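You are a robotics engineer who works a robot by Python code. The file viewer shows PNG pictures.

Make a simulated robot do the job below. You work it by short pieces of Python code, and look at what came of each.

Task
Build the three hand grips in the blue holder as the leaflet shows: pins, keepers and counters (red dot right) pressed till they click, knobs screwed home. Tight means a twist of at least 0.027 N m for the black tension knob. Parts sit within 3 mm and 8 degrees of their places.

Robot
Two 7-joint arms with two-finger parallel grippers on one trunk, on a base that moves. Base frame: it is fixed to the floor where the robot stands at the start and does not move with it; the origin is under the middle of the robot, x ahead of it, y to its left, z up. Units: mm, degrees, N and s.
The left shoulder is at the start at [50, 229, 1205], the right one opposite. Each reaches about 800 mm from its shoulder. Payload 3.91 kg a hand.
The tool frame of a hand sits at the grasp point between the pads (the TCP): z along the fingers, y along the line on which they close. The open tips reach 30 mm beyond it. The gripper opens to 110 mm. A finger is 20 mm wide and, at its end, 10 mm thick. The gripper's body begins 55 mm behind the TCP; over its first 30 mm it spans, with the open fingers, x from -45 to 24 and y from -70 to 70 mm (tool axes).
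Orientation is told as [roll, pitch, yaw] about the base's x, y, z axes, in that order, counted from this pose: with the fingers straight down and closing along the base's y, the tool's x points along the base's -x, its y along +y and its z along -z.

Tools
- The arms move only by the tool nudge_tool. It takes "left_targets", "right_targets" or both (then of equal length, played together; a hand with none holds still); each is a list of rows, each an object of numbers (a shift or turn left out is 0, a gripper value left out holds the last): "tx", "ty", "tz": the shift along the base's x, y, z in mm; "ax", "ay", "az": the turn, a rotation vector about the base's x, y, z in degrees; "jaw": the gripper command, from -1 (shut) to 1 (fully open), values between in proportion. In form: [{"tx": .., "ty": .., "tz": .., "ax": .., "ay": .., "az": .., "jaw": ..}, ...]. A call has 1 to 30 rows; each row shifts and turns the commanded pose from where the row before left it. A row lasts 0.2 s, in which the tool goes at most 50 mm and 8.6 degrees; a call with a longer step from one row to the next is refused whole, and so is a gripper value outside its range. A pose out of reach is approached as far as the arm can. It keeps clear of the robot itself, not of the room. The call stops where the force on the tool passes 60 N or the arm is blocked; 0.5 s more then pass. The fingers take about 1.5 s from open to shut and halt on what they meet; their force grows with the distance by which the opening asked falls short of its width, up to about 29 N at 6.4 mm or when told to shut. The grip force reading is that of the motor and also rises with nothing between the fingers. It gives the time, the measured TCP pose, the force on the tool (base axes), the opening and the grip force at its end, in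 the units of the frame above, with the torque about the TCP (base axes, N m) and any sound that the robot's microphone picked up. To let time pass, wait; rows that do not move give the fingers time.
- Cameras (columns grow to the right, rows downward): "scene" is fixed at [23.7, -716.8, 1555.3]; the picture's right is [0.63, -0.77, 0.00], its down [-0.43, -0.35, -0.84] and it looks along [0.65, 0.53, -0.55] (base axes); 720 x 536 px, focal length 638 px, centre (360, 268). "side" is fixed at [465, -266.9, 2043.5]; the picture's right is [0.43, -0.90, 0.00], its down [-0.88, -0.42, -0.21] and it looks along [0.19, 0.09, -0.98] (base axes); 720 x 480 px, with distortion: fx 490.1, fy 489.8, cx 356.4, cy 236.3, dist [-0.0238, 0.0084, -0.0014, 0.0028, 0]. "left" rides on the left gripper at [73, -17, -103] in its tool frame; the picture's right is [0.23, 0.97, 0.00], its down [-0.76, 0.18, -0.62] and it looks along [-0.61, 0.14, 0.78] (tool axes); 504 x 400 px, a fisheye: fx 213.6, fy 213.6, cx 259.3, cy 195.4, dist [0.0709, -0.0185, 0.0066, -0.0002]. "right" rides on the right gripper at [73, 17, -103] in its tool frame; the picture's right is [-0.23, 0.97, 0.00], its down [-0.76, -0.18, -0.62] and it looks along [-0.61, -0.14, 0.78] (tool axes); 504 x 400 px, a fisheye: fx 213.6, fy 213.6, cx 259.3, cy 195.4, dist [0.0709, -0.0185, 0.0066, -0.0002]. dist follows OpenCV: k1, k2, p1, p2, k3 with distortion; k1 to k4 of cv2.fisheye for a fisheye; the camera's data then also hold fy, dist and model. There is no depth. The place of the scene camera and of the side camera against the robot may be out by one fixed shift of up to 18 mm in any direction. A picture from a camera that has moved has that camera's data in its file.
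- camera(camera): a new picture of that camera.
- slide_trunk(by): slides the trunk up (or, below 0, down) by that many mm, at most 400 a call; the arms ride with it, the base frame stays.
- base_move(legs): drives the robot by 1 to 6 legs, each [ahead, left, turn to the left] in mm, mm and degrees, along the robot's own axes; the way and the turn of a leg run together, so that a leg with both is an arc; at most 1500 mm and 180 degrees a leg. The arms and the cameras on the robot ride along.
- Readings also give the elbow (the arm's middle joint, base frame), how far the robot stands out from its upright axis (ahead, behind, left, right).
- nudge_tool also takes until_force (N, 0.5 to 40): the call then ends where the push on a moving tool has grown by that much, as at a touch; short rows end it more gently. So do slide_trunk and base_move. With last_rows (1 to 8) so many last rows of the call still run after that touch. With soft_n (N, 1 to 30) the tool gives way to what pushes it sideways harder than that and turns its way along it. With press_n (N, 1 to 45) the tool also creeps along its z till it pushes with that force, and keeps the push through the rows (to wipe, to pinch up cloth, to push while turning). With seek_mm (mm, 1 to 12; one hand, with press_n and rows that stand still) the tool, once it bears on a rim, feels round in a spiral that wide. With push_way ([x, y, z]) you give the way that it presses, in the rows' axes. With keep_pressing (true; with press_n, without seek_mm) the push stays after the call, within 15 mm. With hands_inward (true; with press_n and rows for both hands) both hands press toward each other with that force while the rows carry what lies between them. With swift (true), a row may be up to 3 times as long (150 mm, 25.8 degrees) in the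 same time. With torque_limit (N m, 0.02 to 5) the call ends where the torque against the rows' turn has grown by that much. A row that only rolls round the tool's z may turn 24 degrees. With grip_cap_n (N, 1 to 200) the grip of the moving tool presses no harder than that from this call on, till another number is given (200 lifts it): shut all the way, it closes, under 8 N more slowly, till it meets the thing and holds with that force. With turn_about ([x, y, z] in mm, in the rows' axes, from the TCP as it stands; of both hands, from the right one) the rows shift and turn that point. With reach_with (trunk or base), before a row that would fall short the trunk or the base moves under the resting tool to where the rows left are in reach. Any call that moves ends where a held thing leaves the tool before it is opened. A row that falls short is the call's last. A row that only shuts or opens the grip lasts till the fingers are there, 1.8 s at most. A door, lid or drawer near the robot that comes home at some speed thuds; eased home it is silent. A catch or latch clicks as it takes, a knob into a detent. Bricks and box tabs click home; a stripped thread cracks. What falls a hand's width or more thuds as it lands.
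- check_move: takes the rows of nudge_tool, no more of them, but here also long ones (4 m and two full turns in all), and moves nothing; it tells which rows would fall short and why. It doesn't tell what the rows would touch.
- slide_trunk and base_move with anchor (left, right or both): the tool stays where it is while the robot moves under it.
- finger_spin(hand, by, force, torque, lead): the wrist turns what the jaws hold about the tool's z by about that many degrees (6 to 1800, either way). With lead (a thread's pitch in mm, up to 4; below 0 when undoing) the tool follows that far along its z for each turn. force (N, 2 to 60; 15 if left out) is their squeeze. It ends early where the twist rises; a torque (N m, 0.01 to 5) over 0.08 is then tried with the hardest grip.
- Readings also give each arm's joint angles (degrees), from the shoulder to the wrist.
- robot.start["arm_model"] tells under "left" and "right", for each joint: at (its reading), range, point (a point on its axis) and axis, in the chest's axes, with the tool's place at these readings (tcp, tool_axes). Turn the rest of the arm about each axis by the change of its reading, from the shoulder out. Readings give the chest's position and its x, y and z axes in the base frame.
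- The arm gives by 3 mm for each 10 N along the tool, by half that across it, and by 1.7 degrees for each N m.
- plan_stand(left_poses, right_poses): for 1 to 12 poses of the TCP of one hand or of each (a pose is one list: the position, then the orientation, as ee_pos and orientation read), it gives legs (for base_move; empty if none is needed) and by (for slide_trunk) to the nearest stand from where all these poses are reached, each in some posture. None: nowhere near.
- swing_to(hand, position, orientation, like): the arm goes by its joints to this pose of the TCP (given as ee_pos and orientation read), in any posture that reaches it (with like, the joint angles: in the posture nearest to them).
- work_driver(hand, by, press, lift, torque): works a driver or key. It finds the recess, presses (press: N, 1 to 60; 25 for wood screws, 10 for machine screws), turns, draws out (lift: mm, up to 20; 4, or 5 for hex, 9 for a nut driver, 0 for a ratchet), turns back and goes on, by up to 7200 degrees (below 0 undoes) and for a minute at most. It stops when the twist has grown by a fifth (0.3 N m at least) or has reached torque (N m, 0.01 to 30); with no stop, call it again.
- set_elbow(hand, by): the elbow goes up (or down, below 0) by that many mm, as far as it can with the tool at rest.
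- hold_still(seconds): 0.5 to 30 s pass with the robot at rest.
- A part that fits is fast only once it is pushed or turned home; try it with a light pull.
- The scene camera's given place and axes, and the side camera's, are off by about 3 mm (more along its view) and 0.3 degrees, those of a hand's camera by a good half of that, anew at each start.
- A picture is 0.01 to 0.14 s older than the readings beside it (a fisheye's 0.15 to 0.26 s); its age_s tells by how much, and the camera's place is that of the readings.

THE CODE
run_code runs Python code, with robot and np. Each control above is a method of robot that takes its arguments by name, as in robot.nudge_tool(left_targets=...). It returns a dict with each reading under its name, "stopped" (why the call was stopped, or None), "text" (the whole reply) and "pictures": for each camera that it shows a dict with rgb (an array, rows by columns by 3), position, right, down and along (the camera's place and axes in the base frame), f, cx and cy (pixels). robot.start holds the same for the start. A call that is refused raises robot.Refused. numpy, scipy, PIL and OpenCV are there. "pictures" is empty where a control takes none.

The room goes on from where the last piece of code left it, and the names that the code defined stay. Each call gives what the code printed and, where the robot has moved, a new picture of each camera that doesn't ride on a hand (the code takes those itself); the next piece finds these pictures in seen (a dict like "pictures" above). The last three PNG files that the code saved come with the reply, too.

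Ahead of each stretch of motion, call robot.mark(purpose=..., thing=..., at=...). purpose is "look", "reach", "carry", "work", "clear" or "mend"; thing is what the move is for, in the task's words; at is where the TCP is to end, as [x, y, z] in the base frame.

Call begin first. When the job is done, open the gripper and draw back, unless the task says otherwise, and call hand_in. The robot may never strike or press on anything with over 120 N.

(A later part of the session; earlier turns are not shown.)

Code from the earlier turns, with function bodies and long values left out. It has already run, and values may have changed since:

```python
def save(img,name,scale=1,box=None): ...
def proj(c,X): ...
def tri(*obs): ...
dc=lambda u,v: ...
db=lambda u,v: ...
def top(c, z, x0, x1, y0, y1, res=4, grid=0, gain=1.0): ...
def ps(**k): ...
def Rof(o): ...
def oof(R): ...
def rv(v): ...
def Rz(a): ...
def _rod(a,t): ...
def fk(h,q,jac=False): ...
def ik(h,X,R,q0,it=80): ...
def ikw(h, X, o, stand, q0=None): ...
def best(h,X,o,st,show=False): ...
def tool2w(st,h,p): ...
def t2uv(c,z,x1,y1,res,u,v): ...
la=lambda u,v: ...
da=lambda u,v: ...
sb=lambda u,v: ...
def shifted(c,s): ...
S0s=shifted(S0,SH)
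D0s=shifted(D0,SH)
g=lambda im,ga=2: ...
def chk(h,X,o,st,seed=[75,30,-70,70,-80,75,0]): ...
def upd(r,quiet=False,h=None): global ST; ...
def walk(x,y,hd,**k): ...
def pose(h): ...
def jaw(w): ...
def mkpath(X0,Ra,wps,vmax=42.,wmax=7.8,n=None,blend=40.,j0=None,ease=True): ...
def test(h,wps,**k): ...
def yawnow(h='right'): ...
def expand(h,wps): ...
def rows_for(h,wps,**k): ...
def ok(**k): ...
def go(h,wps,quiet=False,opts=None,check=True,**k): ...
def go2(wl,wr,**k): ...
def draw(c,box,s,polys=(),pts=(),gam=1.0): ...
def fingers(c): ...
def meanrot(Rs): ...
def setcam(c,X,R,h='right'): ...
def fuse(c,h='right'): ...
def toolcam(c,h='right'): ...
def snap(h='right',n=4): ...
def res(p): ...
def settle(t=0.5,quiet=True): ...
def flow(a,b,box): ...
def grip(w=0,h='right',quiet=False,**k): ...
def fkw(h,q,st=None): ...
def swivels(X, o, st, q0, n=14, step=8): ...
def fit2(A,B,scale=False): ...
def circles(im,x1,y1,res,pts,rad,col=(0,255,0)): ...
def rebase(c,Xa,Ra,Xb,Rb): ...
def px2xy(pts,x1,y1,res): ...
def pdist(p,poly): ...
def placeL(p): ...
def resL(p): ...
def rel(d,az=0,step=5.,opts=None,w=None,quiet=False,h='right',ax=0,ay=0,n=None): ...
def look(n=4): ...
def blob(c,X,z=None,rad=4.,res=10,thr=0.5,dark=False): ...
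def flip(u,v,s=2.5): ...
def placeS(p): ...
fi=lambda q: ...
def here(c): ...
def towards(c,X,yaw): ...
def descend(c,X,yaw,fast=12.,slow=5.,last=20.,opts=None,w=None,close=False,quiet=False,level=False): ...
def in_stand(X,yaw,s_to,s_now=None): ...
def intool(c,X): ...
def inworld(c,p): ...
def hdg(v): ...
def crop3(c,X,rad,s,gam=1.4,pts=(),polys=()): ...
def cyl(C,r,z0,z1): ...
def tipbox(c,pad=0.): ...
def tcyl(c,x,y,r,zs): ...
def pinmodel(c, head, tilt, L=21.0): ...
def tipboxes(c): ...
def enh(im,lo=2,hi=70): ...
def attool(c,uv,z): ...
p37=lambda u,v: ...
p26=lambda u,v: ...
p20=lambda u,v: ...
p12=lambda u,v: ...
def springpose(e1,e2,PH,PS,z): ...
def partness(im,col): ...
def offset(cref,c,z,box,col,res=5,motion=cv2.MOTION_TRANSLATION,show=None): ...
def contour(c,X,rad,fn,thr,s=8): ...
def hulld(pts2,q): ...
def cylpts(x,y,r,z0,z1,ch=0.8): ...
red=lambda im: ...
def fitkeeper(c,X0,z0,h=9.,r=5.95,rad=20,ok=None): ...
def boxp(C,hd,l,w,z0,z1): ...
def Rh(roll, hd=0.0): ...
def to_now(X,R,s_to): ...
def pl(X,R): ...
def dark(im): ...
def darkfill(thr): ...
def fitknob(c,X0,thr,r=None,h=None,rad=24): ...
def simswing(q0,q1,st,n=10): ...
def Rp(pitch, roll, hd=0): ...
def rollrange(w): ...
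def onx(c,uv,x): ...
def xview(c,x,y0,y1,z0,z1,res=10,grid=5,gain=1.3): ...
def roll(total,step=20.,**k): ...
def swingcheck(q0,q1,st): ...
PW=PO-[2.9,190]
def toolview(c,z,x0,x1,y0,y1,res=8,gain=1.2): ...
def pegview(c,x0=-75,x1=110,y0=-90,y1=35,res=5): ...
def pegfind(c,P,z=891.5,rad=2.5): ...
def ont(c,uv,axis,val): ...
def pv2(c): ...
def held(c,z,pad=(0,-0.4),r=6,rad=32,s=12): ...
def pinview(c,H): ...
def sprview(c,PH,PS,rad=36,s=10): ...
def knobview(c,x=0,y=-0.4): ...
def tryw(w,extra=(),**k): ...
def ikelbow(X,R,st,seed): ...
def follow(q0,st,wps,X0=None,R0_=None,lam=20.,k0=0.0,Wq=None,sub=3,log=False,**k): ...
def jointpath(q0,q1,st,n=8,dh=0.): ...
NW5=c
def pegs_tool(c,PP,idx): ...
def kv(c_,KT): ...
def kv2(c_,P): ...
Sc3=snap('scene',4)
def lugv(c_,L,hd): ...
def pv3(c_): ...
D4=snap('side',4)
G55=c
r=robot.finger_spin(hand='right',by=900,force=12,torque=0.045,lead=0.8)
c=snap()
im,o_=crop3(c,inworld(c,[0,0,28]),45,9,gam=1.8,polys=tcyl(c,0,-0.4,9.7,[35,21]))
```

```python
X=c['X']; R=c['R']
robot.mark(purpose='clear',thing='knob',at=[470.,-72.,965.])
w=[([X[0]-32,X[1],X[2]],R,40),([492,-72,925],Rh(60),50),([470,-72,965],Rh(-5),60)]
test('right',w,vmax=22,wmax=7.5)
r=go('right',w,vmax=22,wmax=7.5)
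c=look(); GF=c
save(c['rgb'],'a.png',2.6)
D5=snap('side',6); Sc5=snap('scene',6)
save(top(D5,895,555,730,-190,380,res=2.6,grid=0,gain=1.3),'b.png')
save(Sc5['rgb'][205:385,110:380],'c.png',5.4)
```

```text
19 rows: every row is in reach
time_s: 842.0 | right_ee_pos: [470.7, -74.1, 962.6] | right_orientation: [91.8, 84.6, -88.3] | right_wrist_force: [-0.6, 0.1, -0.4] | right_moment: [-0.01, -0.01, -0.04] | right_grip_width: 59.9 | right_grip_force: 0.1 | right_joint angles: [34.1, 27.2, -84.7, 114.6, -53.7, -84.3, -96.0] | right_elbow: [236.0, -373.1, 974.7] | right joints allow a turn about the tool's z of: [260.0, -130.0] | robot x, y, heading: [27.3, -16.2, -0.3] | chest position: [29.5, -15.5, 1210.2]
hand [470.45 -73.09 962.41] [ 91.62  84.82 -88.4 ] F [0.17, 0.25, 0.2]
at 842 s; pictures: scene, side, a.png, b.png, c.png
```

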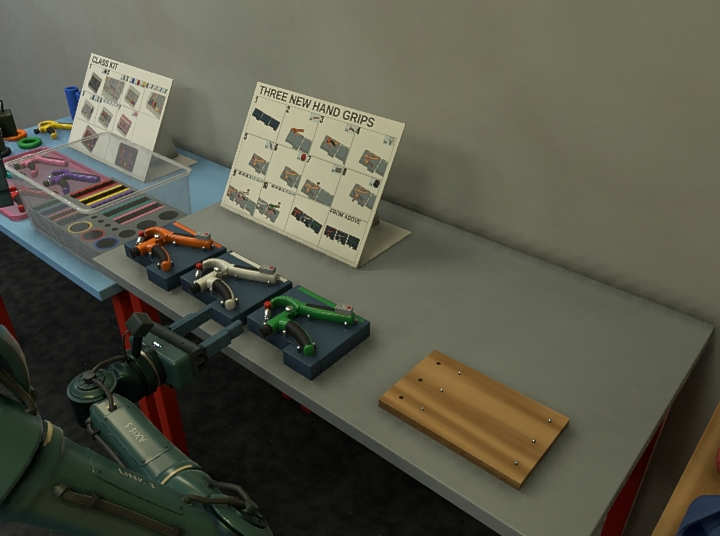

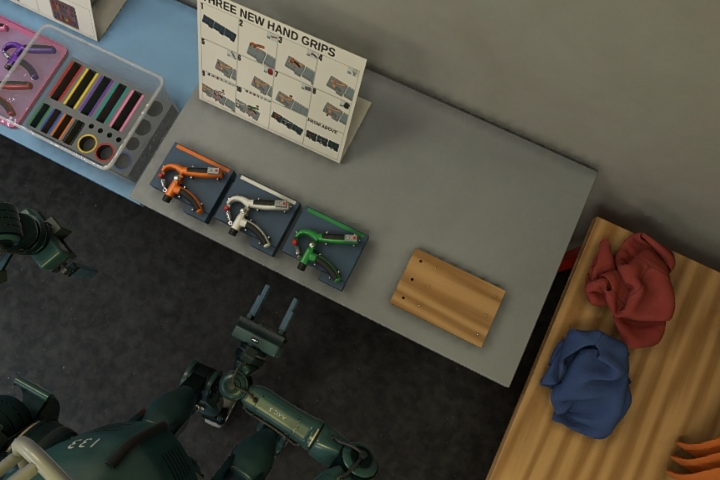

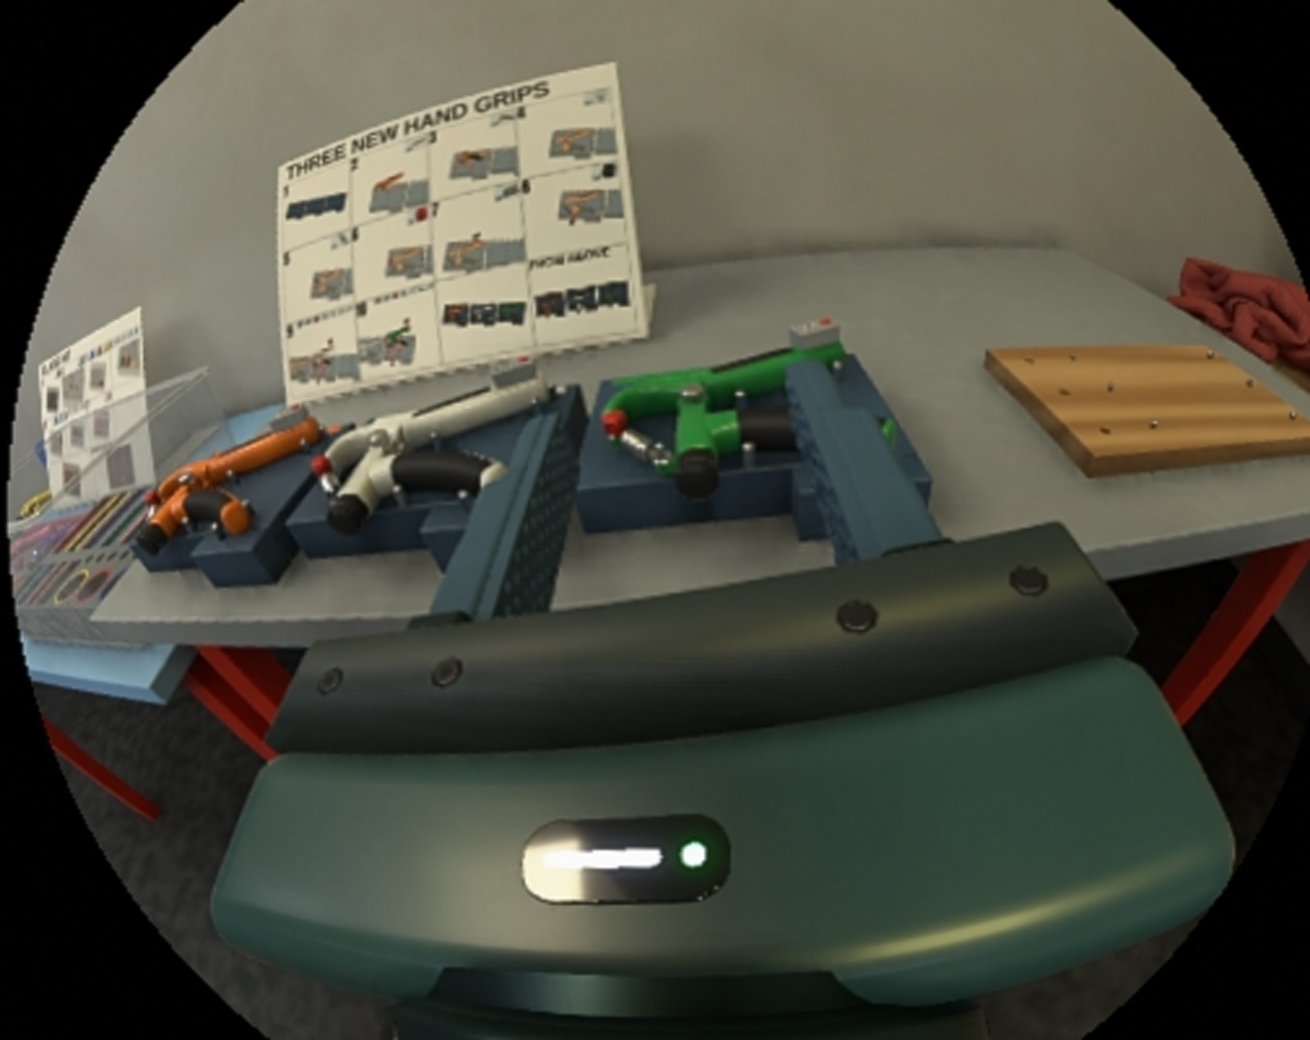

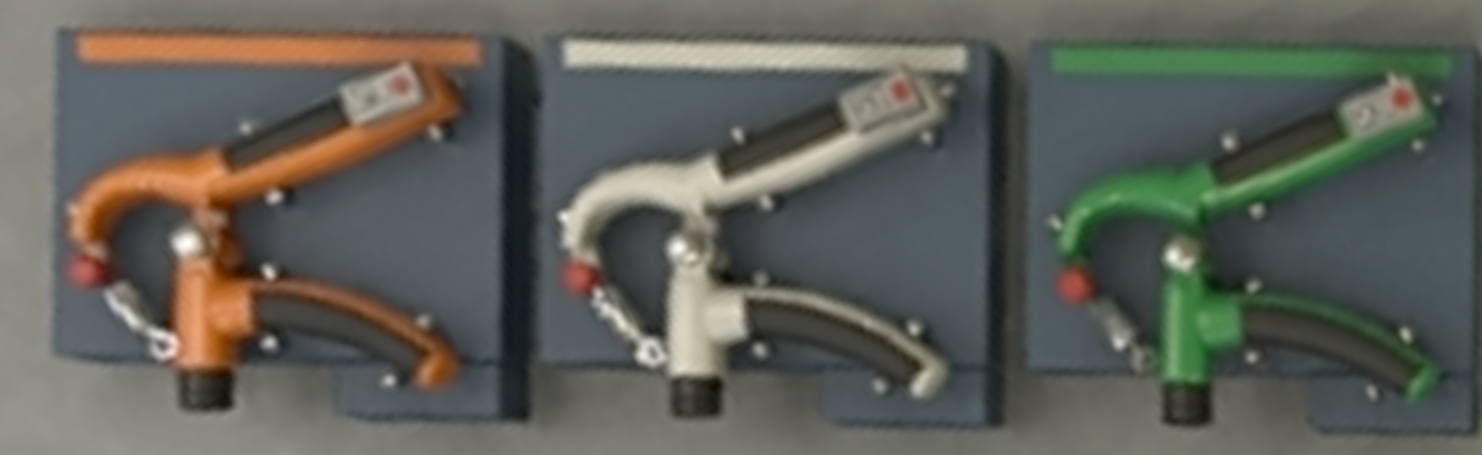

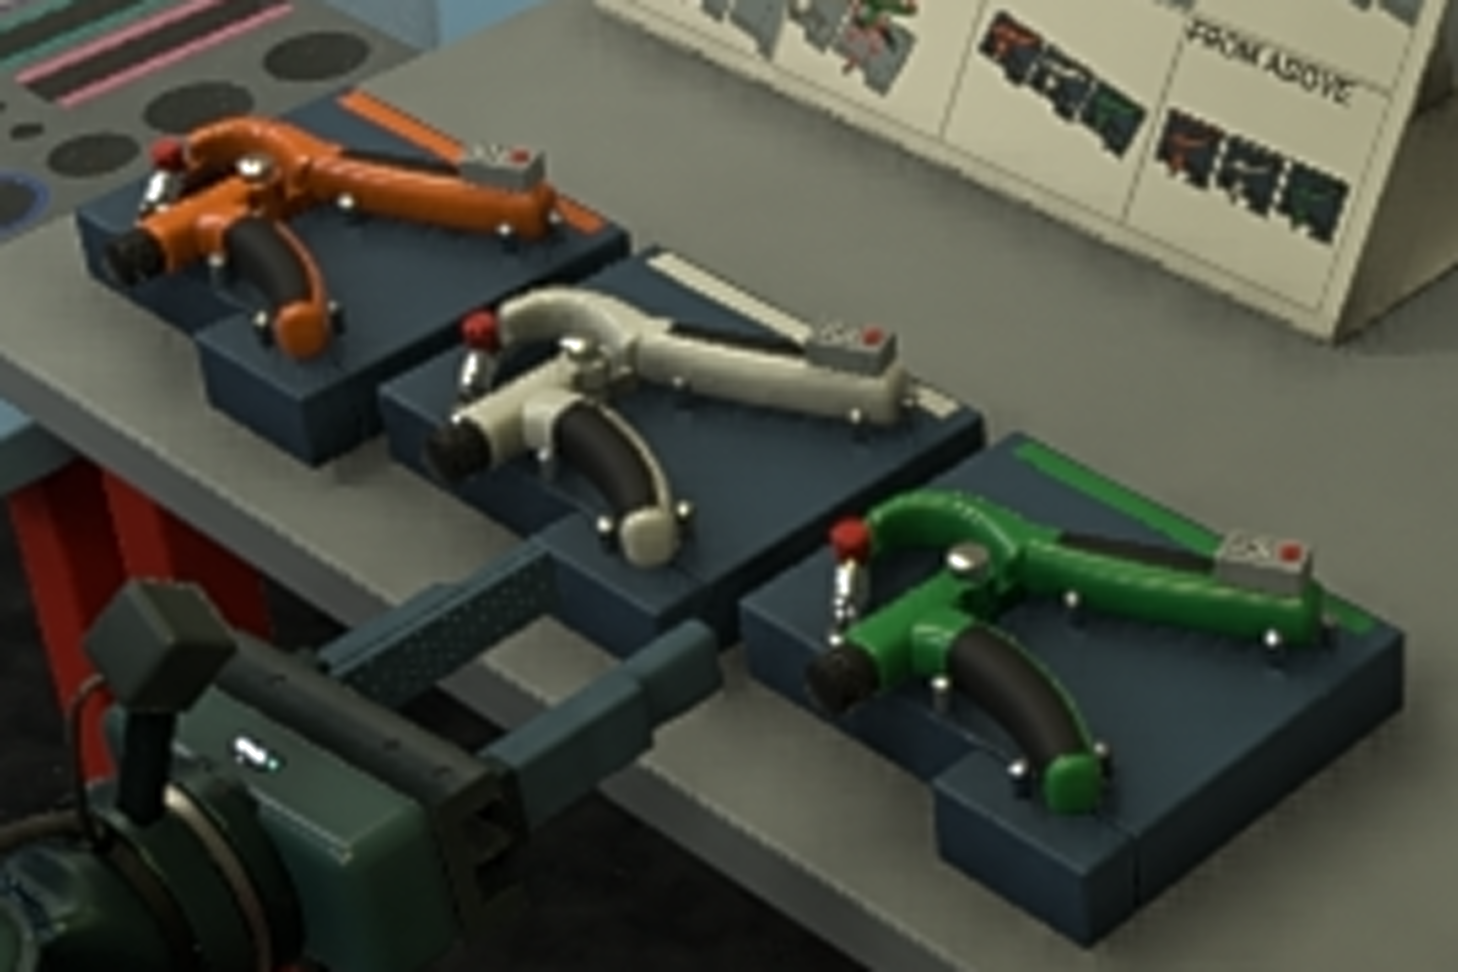

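```python
def redspot(cm,X,rad):
    u,v=proj(cm,X); x0,y0=int(u-rad),int(v-rad); p=cm['rgb'][y0:y0+2*rad+1,x0:x0+2*rad+1].astype(float)
    s=np.clip((p[...,0]-2.0*p[...,1]+0.0*p[...,2])/(p.sum(2)+1),0,None)*(p[...,2]>0.55*p[...,1]); s=s**2
    yy,xx=np.mgrid[:p.shape[0],:p.shape[1]]
    return np.array([x0+(s*xx).sum()/s.sum(),y0+(s*yy).sum()/s.sum()])
for nm,k_ in (('orange',-1),('white',0),('green',1)):
    sh=np.array([-2.85,-190,0])*k_
    out=[]
    for X,rad in (([624.3,158.6,897],6),([693,31,914],4)):
        X=np.array(X)+sh
        P,e=tri((D5,redspot(D5,X,rad)),(Sc5,redspot(Sc5,X,rad))); out.append((np.round(P-sh,1),e))
    print(nm,out)
def df(a,b): 
    a=a.astype(float); b=b.astype(float); b*=a.mean()/b.mean(); return np.clip(np.abs(a-b)*4,0,255).astype(np.uint8)
save(np.vstack([np.hstack([S0s['rgb'],df(S0s['rgb'],Sc5['rgb'])]),np.hstack([D0s['rgb'],df(D0s['rgb'],D5['rgb'])])]),'a.png')
im=top(GF,893,560,660,-125,-15,res=9,grid=10,gain=1.6); save(im,'b.png')
```

```text
code270:5: RuntimeWarning: invalid value encountered in scalar divide
  return np.array([x0+(s*xx).sum()/s.sum(),y0+(s*yy).sum()/s.sum()])
orange [(array([620.4, 149.1, 902.2]), [2.2, 2.2]), (array([nan, nan, nan]), [nan, nan])]
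white [(array([620.5, 152.2, 901.6]), [1.8, 1.8]), (array([nan, nan, nan]), [nan, nan])]
green [(array([620.5, 154.3, 905. ]), [2.0, 2.0]), (array([691.3,  29.9, 914.2]), [0.7, 0.7])]
at 842 s; pictures: a.png, b.png
```

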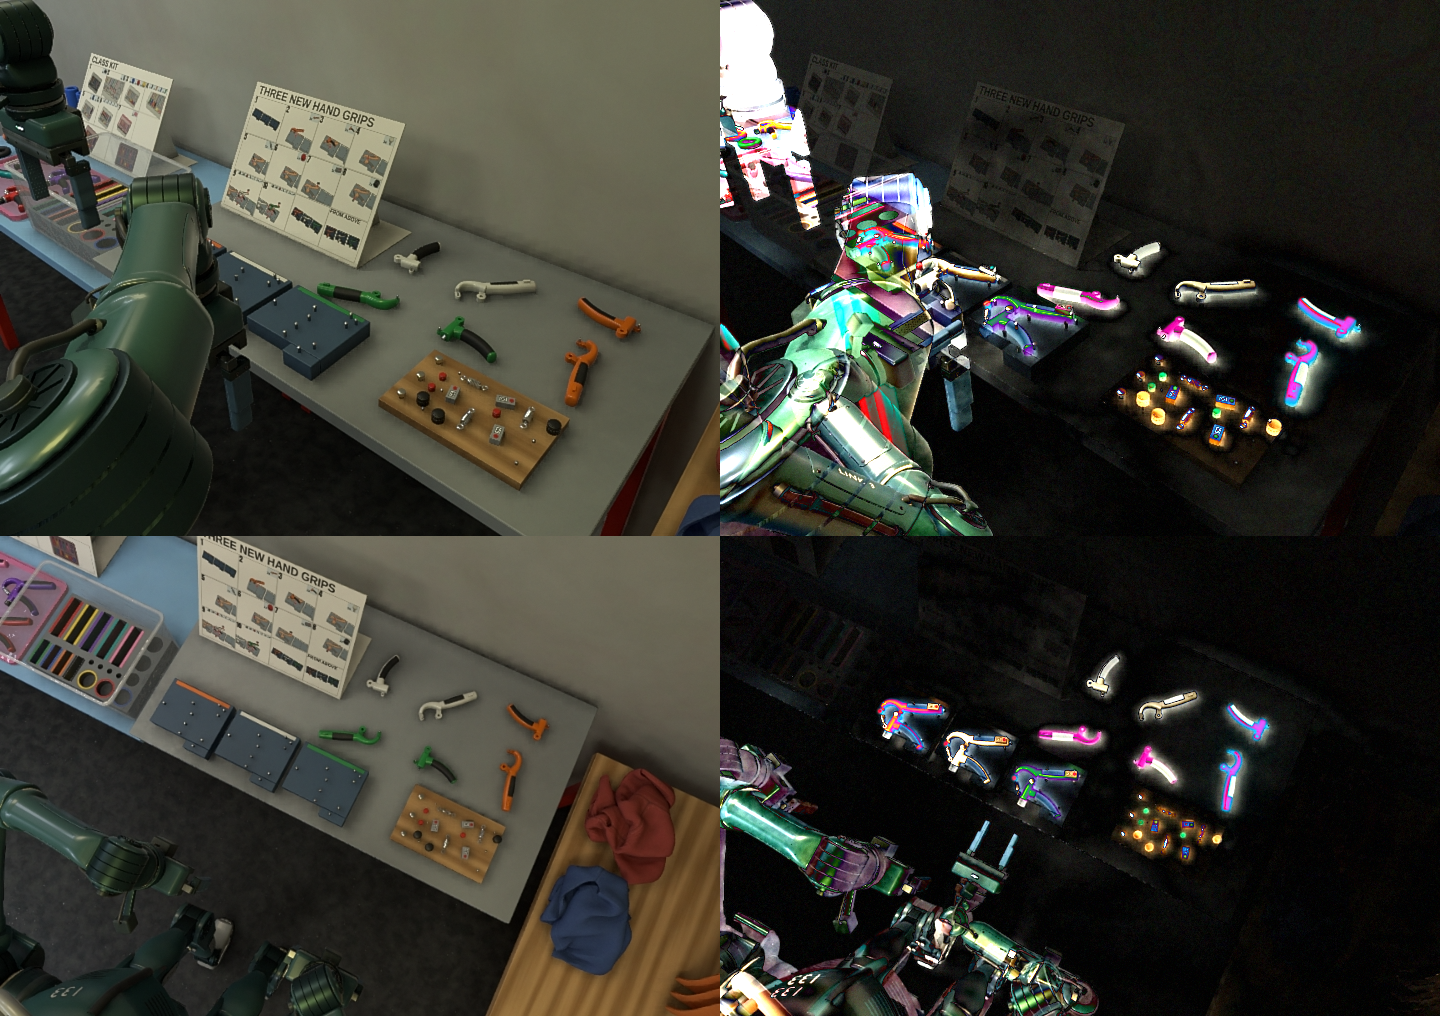

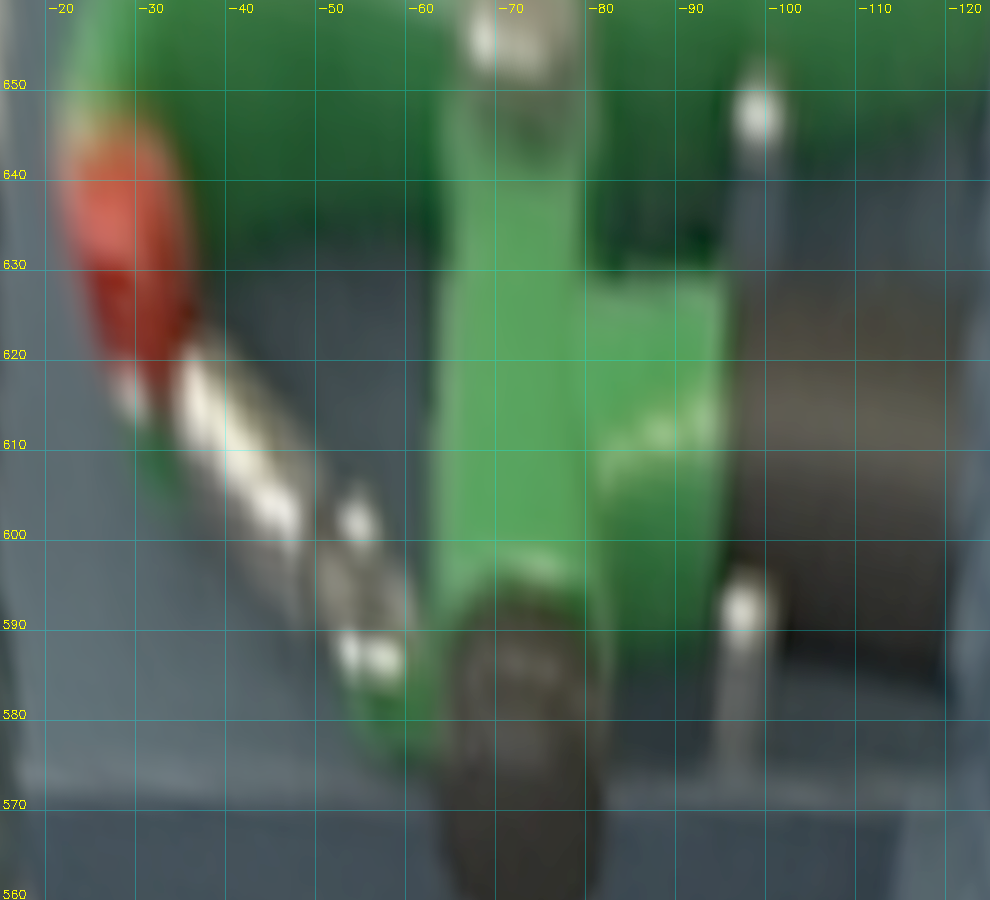

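```python
def ov(cm,k_,rad,s,gam=1.5):
    sh=np.array([-2.85,-190.])*k_
    P=lambda p: np.array(p)+sh
    polys=cyl(P([624.4,158.5]),5.95,892,901)+cyl(P([635.6,115.8]),6,902.4,908.5)+boxp(P([690,39]),111.3,28,15,903,913.5)
    pts=[np.r_[p+sh,892.5] for p in PW]
    return crop3(cm,np.r_[P([635,100]),893],rad,s,gam=gam,polys=polys,pts=pts)[0]
save(np.hstack([ov(GF,1,70,5),ov(G55,1,70,5)]),'a.png')
save(np.hstack([ov(Sc5,-1,60,4),ov(Sc5,0,60,4),ov(Sc5,1,60,4)]),'b.png')
A=top(D4,895,560,720,-180,0,res=4,gain=1.3); B=top(D5,895,560,720,-180,0,res=4,gain=1.3)
save(np.hstack([A,B]),'c.png')
print(offset(D4,D5,895,(600,705,-175,-15),'green'))
print(offset(Sc3,Sc5,895,(650,705,-175,-100),'green'))
```

```text
(array([-0.61, -0.08], dtype=float32), 0.99)
(array([-0.8 , -0.34], dtype=float32), 0.8)
at 842 s; pictures: a.png, b.png, c.png
```

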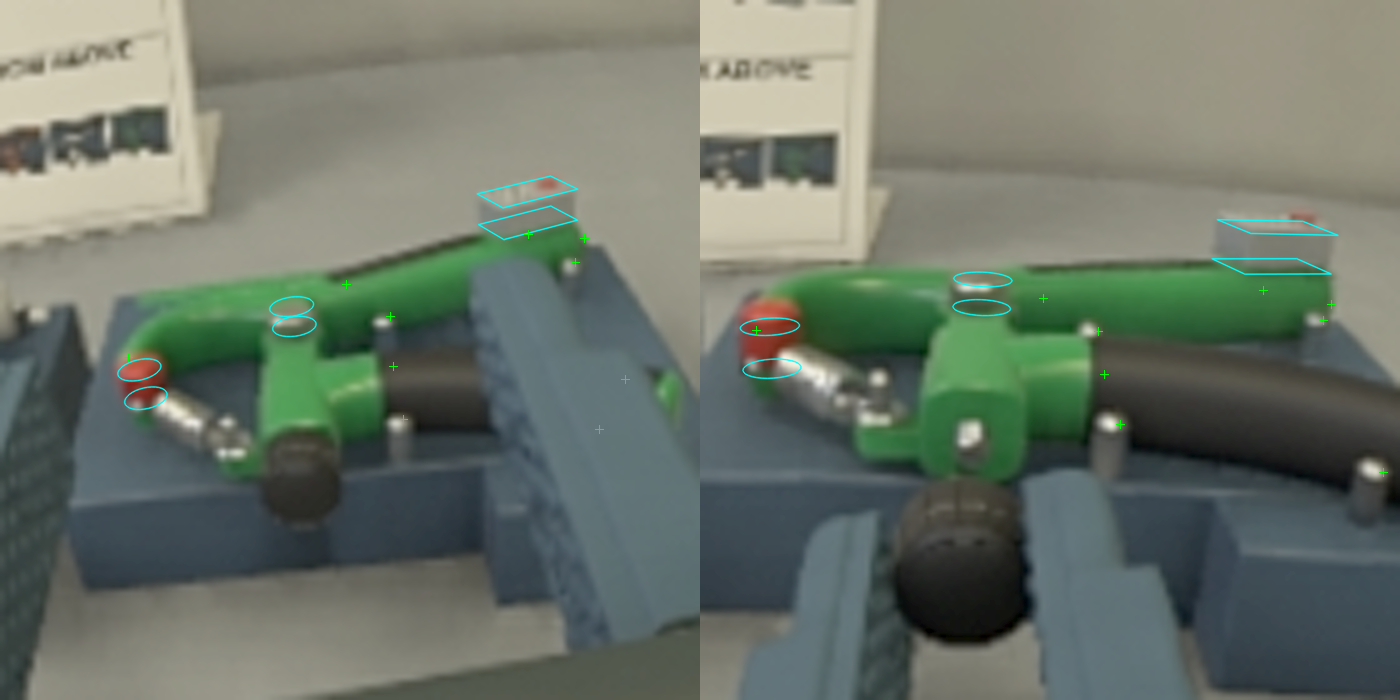

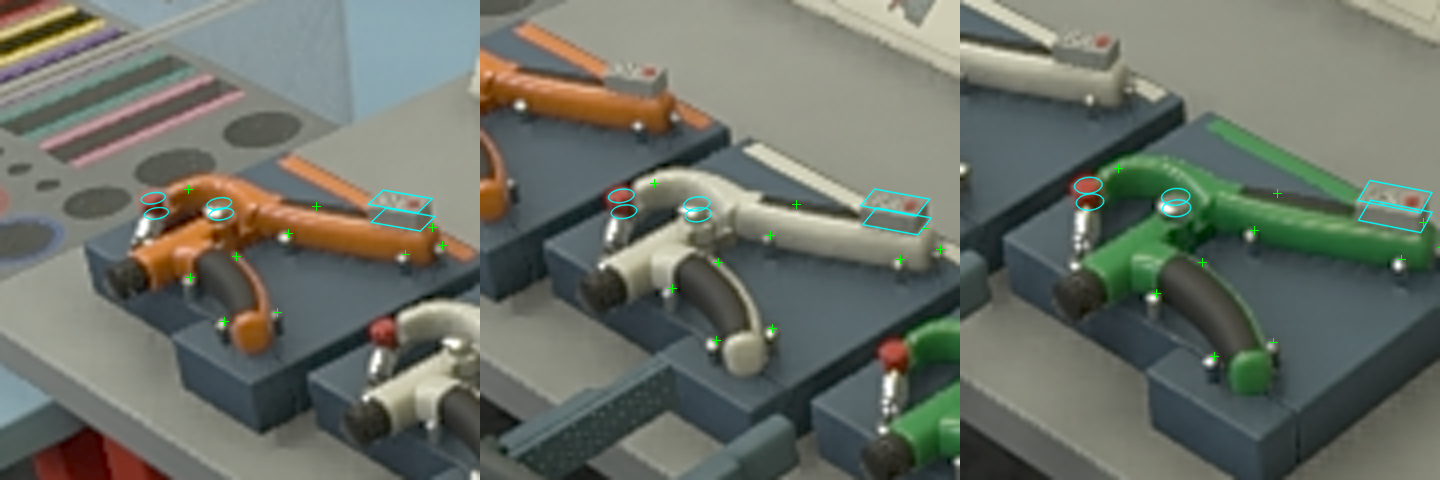

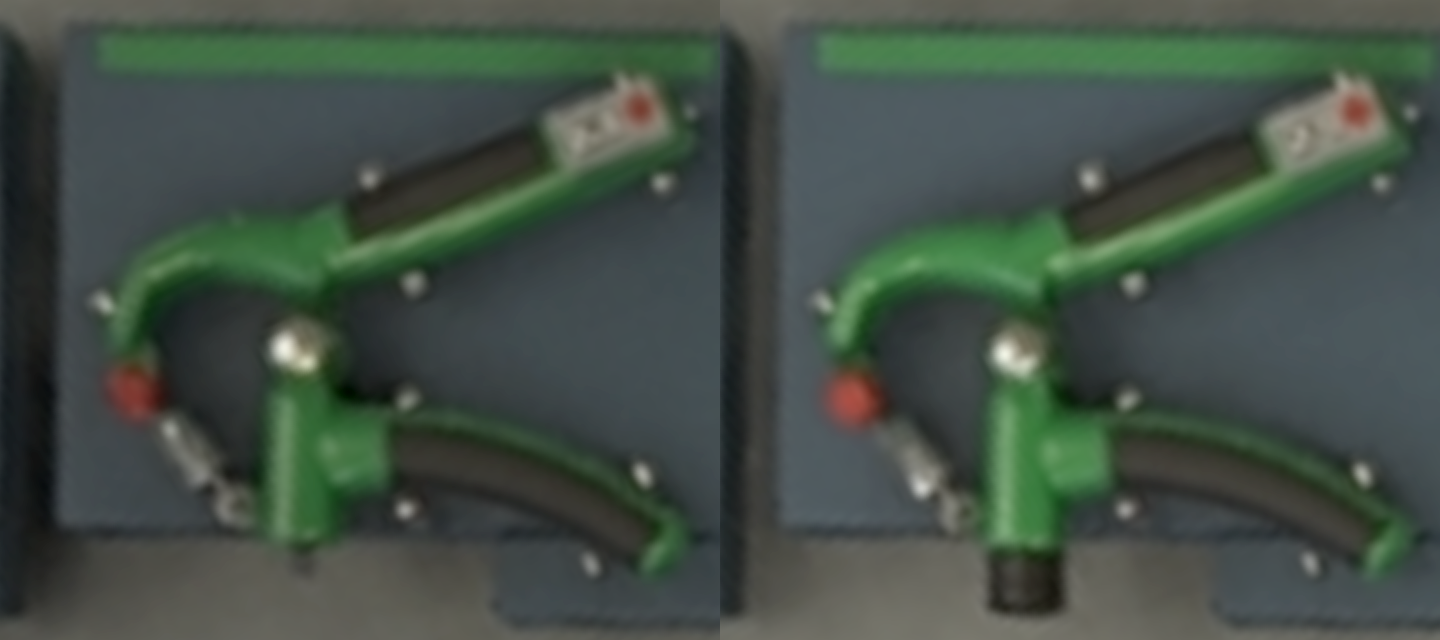

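```python
def ov2(cm,k_,rad=30,s=12,gam=1.5):
    sh=np.array([-2.85,-190.])*k_
    P=lambda p: np.array(p)+sh
    polys=cyl(P([624.4,158.5]),5.95,893,902)
    pts=[np.r_[p+sh,892.5] for p in PW]
    return crop3(cm,np.r_[P([612,146]),893],rad,s,gam=gam,polys=polys,pts=pts)[0]
save(np.hstack([ov2(NW5,0),ov2(G55,1)]),'a.png')
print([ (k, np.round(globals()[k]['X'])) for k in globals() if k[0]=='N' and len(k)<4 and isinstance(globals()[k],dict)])
def kx(cm,k_): 
    y=158.5-190*k_; return xview(cm,624.4-2.85*k_,y-18,y+14,880,912,res=14,gain=1.5)
save(np.hstack([kx(NW5,0),kx(G55,1),kx(GF,1)]),'b.png')
```

```text
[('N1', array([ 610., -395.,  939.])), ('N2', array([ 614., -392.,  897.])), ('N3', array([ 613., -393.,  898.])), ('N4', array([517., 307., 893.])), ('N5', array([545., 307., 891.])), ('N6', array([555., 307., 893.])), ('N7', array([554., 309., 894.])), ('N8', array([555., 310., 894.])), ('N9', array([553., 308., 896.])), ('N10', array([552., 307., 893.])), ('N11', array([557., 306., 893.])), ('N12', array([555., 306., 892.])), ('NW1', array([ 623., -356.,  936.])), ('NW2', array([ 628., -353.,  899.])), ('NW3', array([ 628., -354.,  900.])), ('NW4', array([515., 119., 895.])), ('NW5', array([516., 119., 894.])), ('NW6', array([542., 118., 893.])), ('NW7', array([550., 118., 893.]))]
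at 842 s; pictures: a.png, b.png
```

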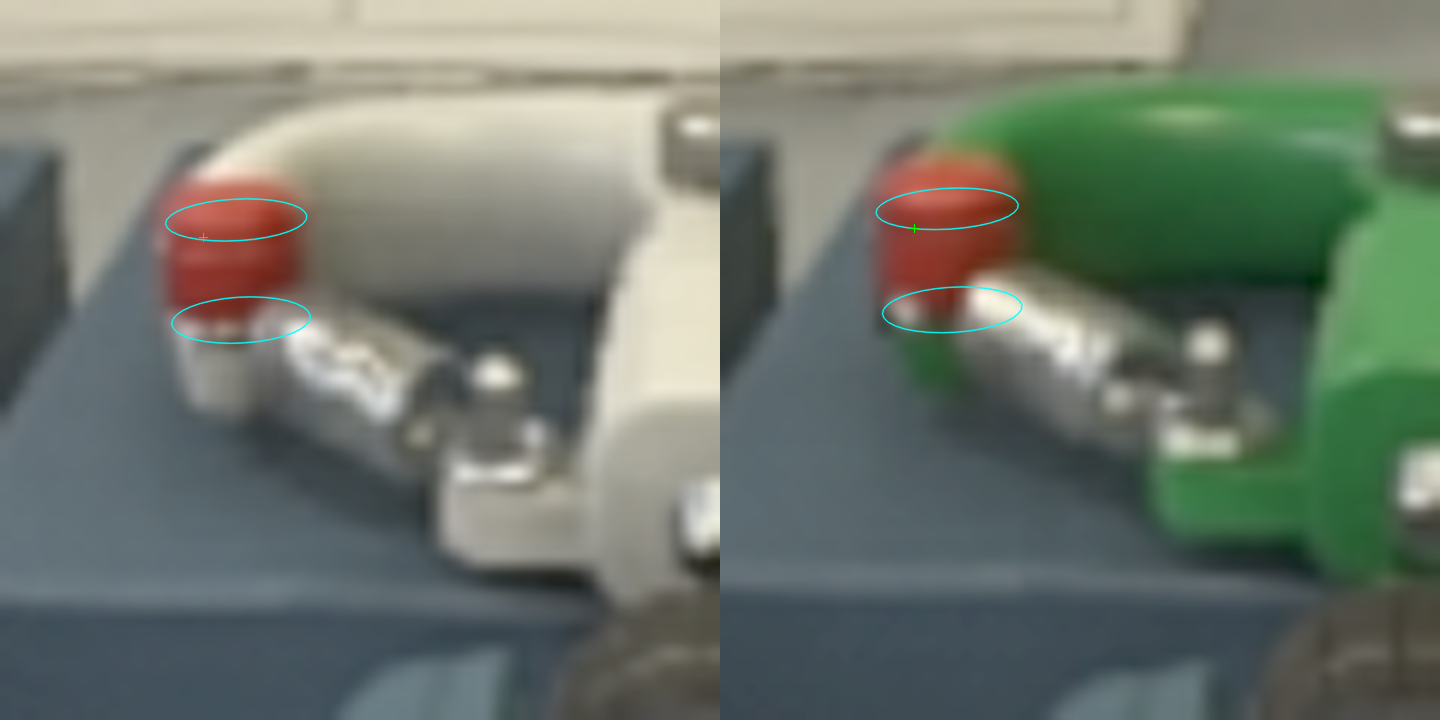

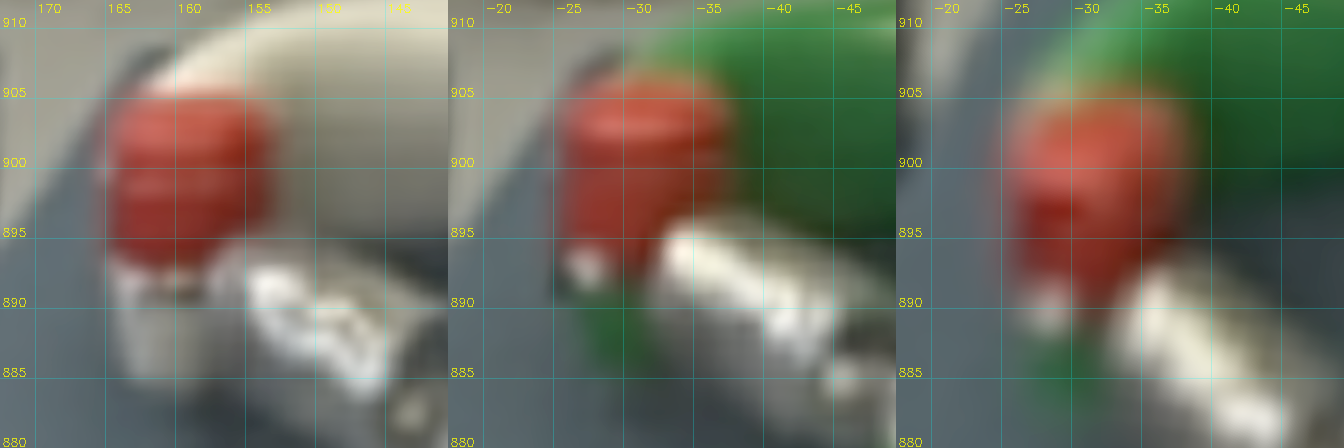

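Request:
hand_in()

```text
Handed in.
```

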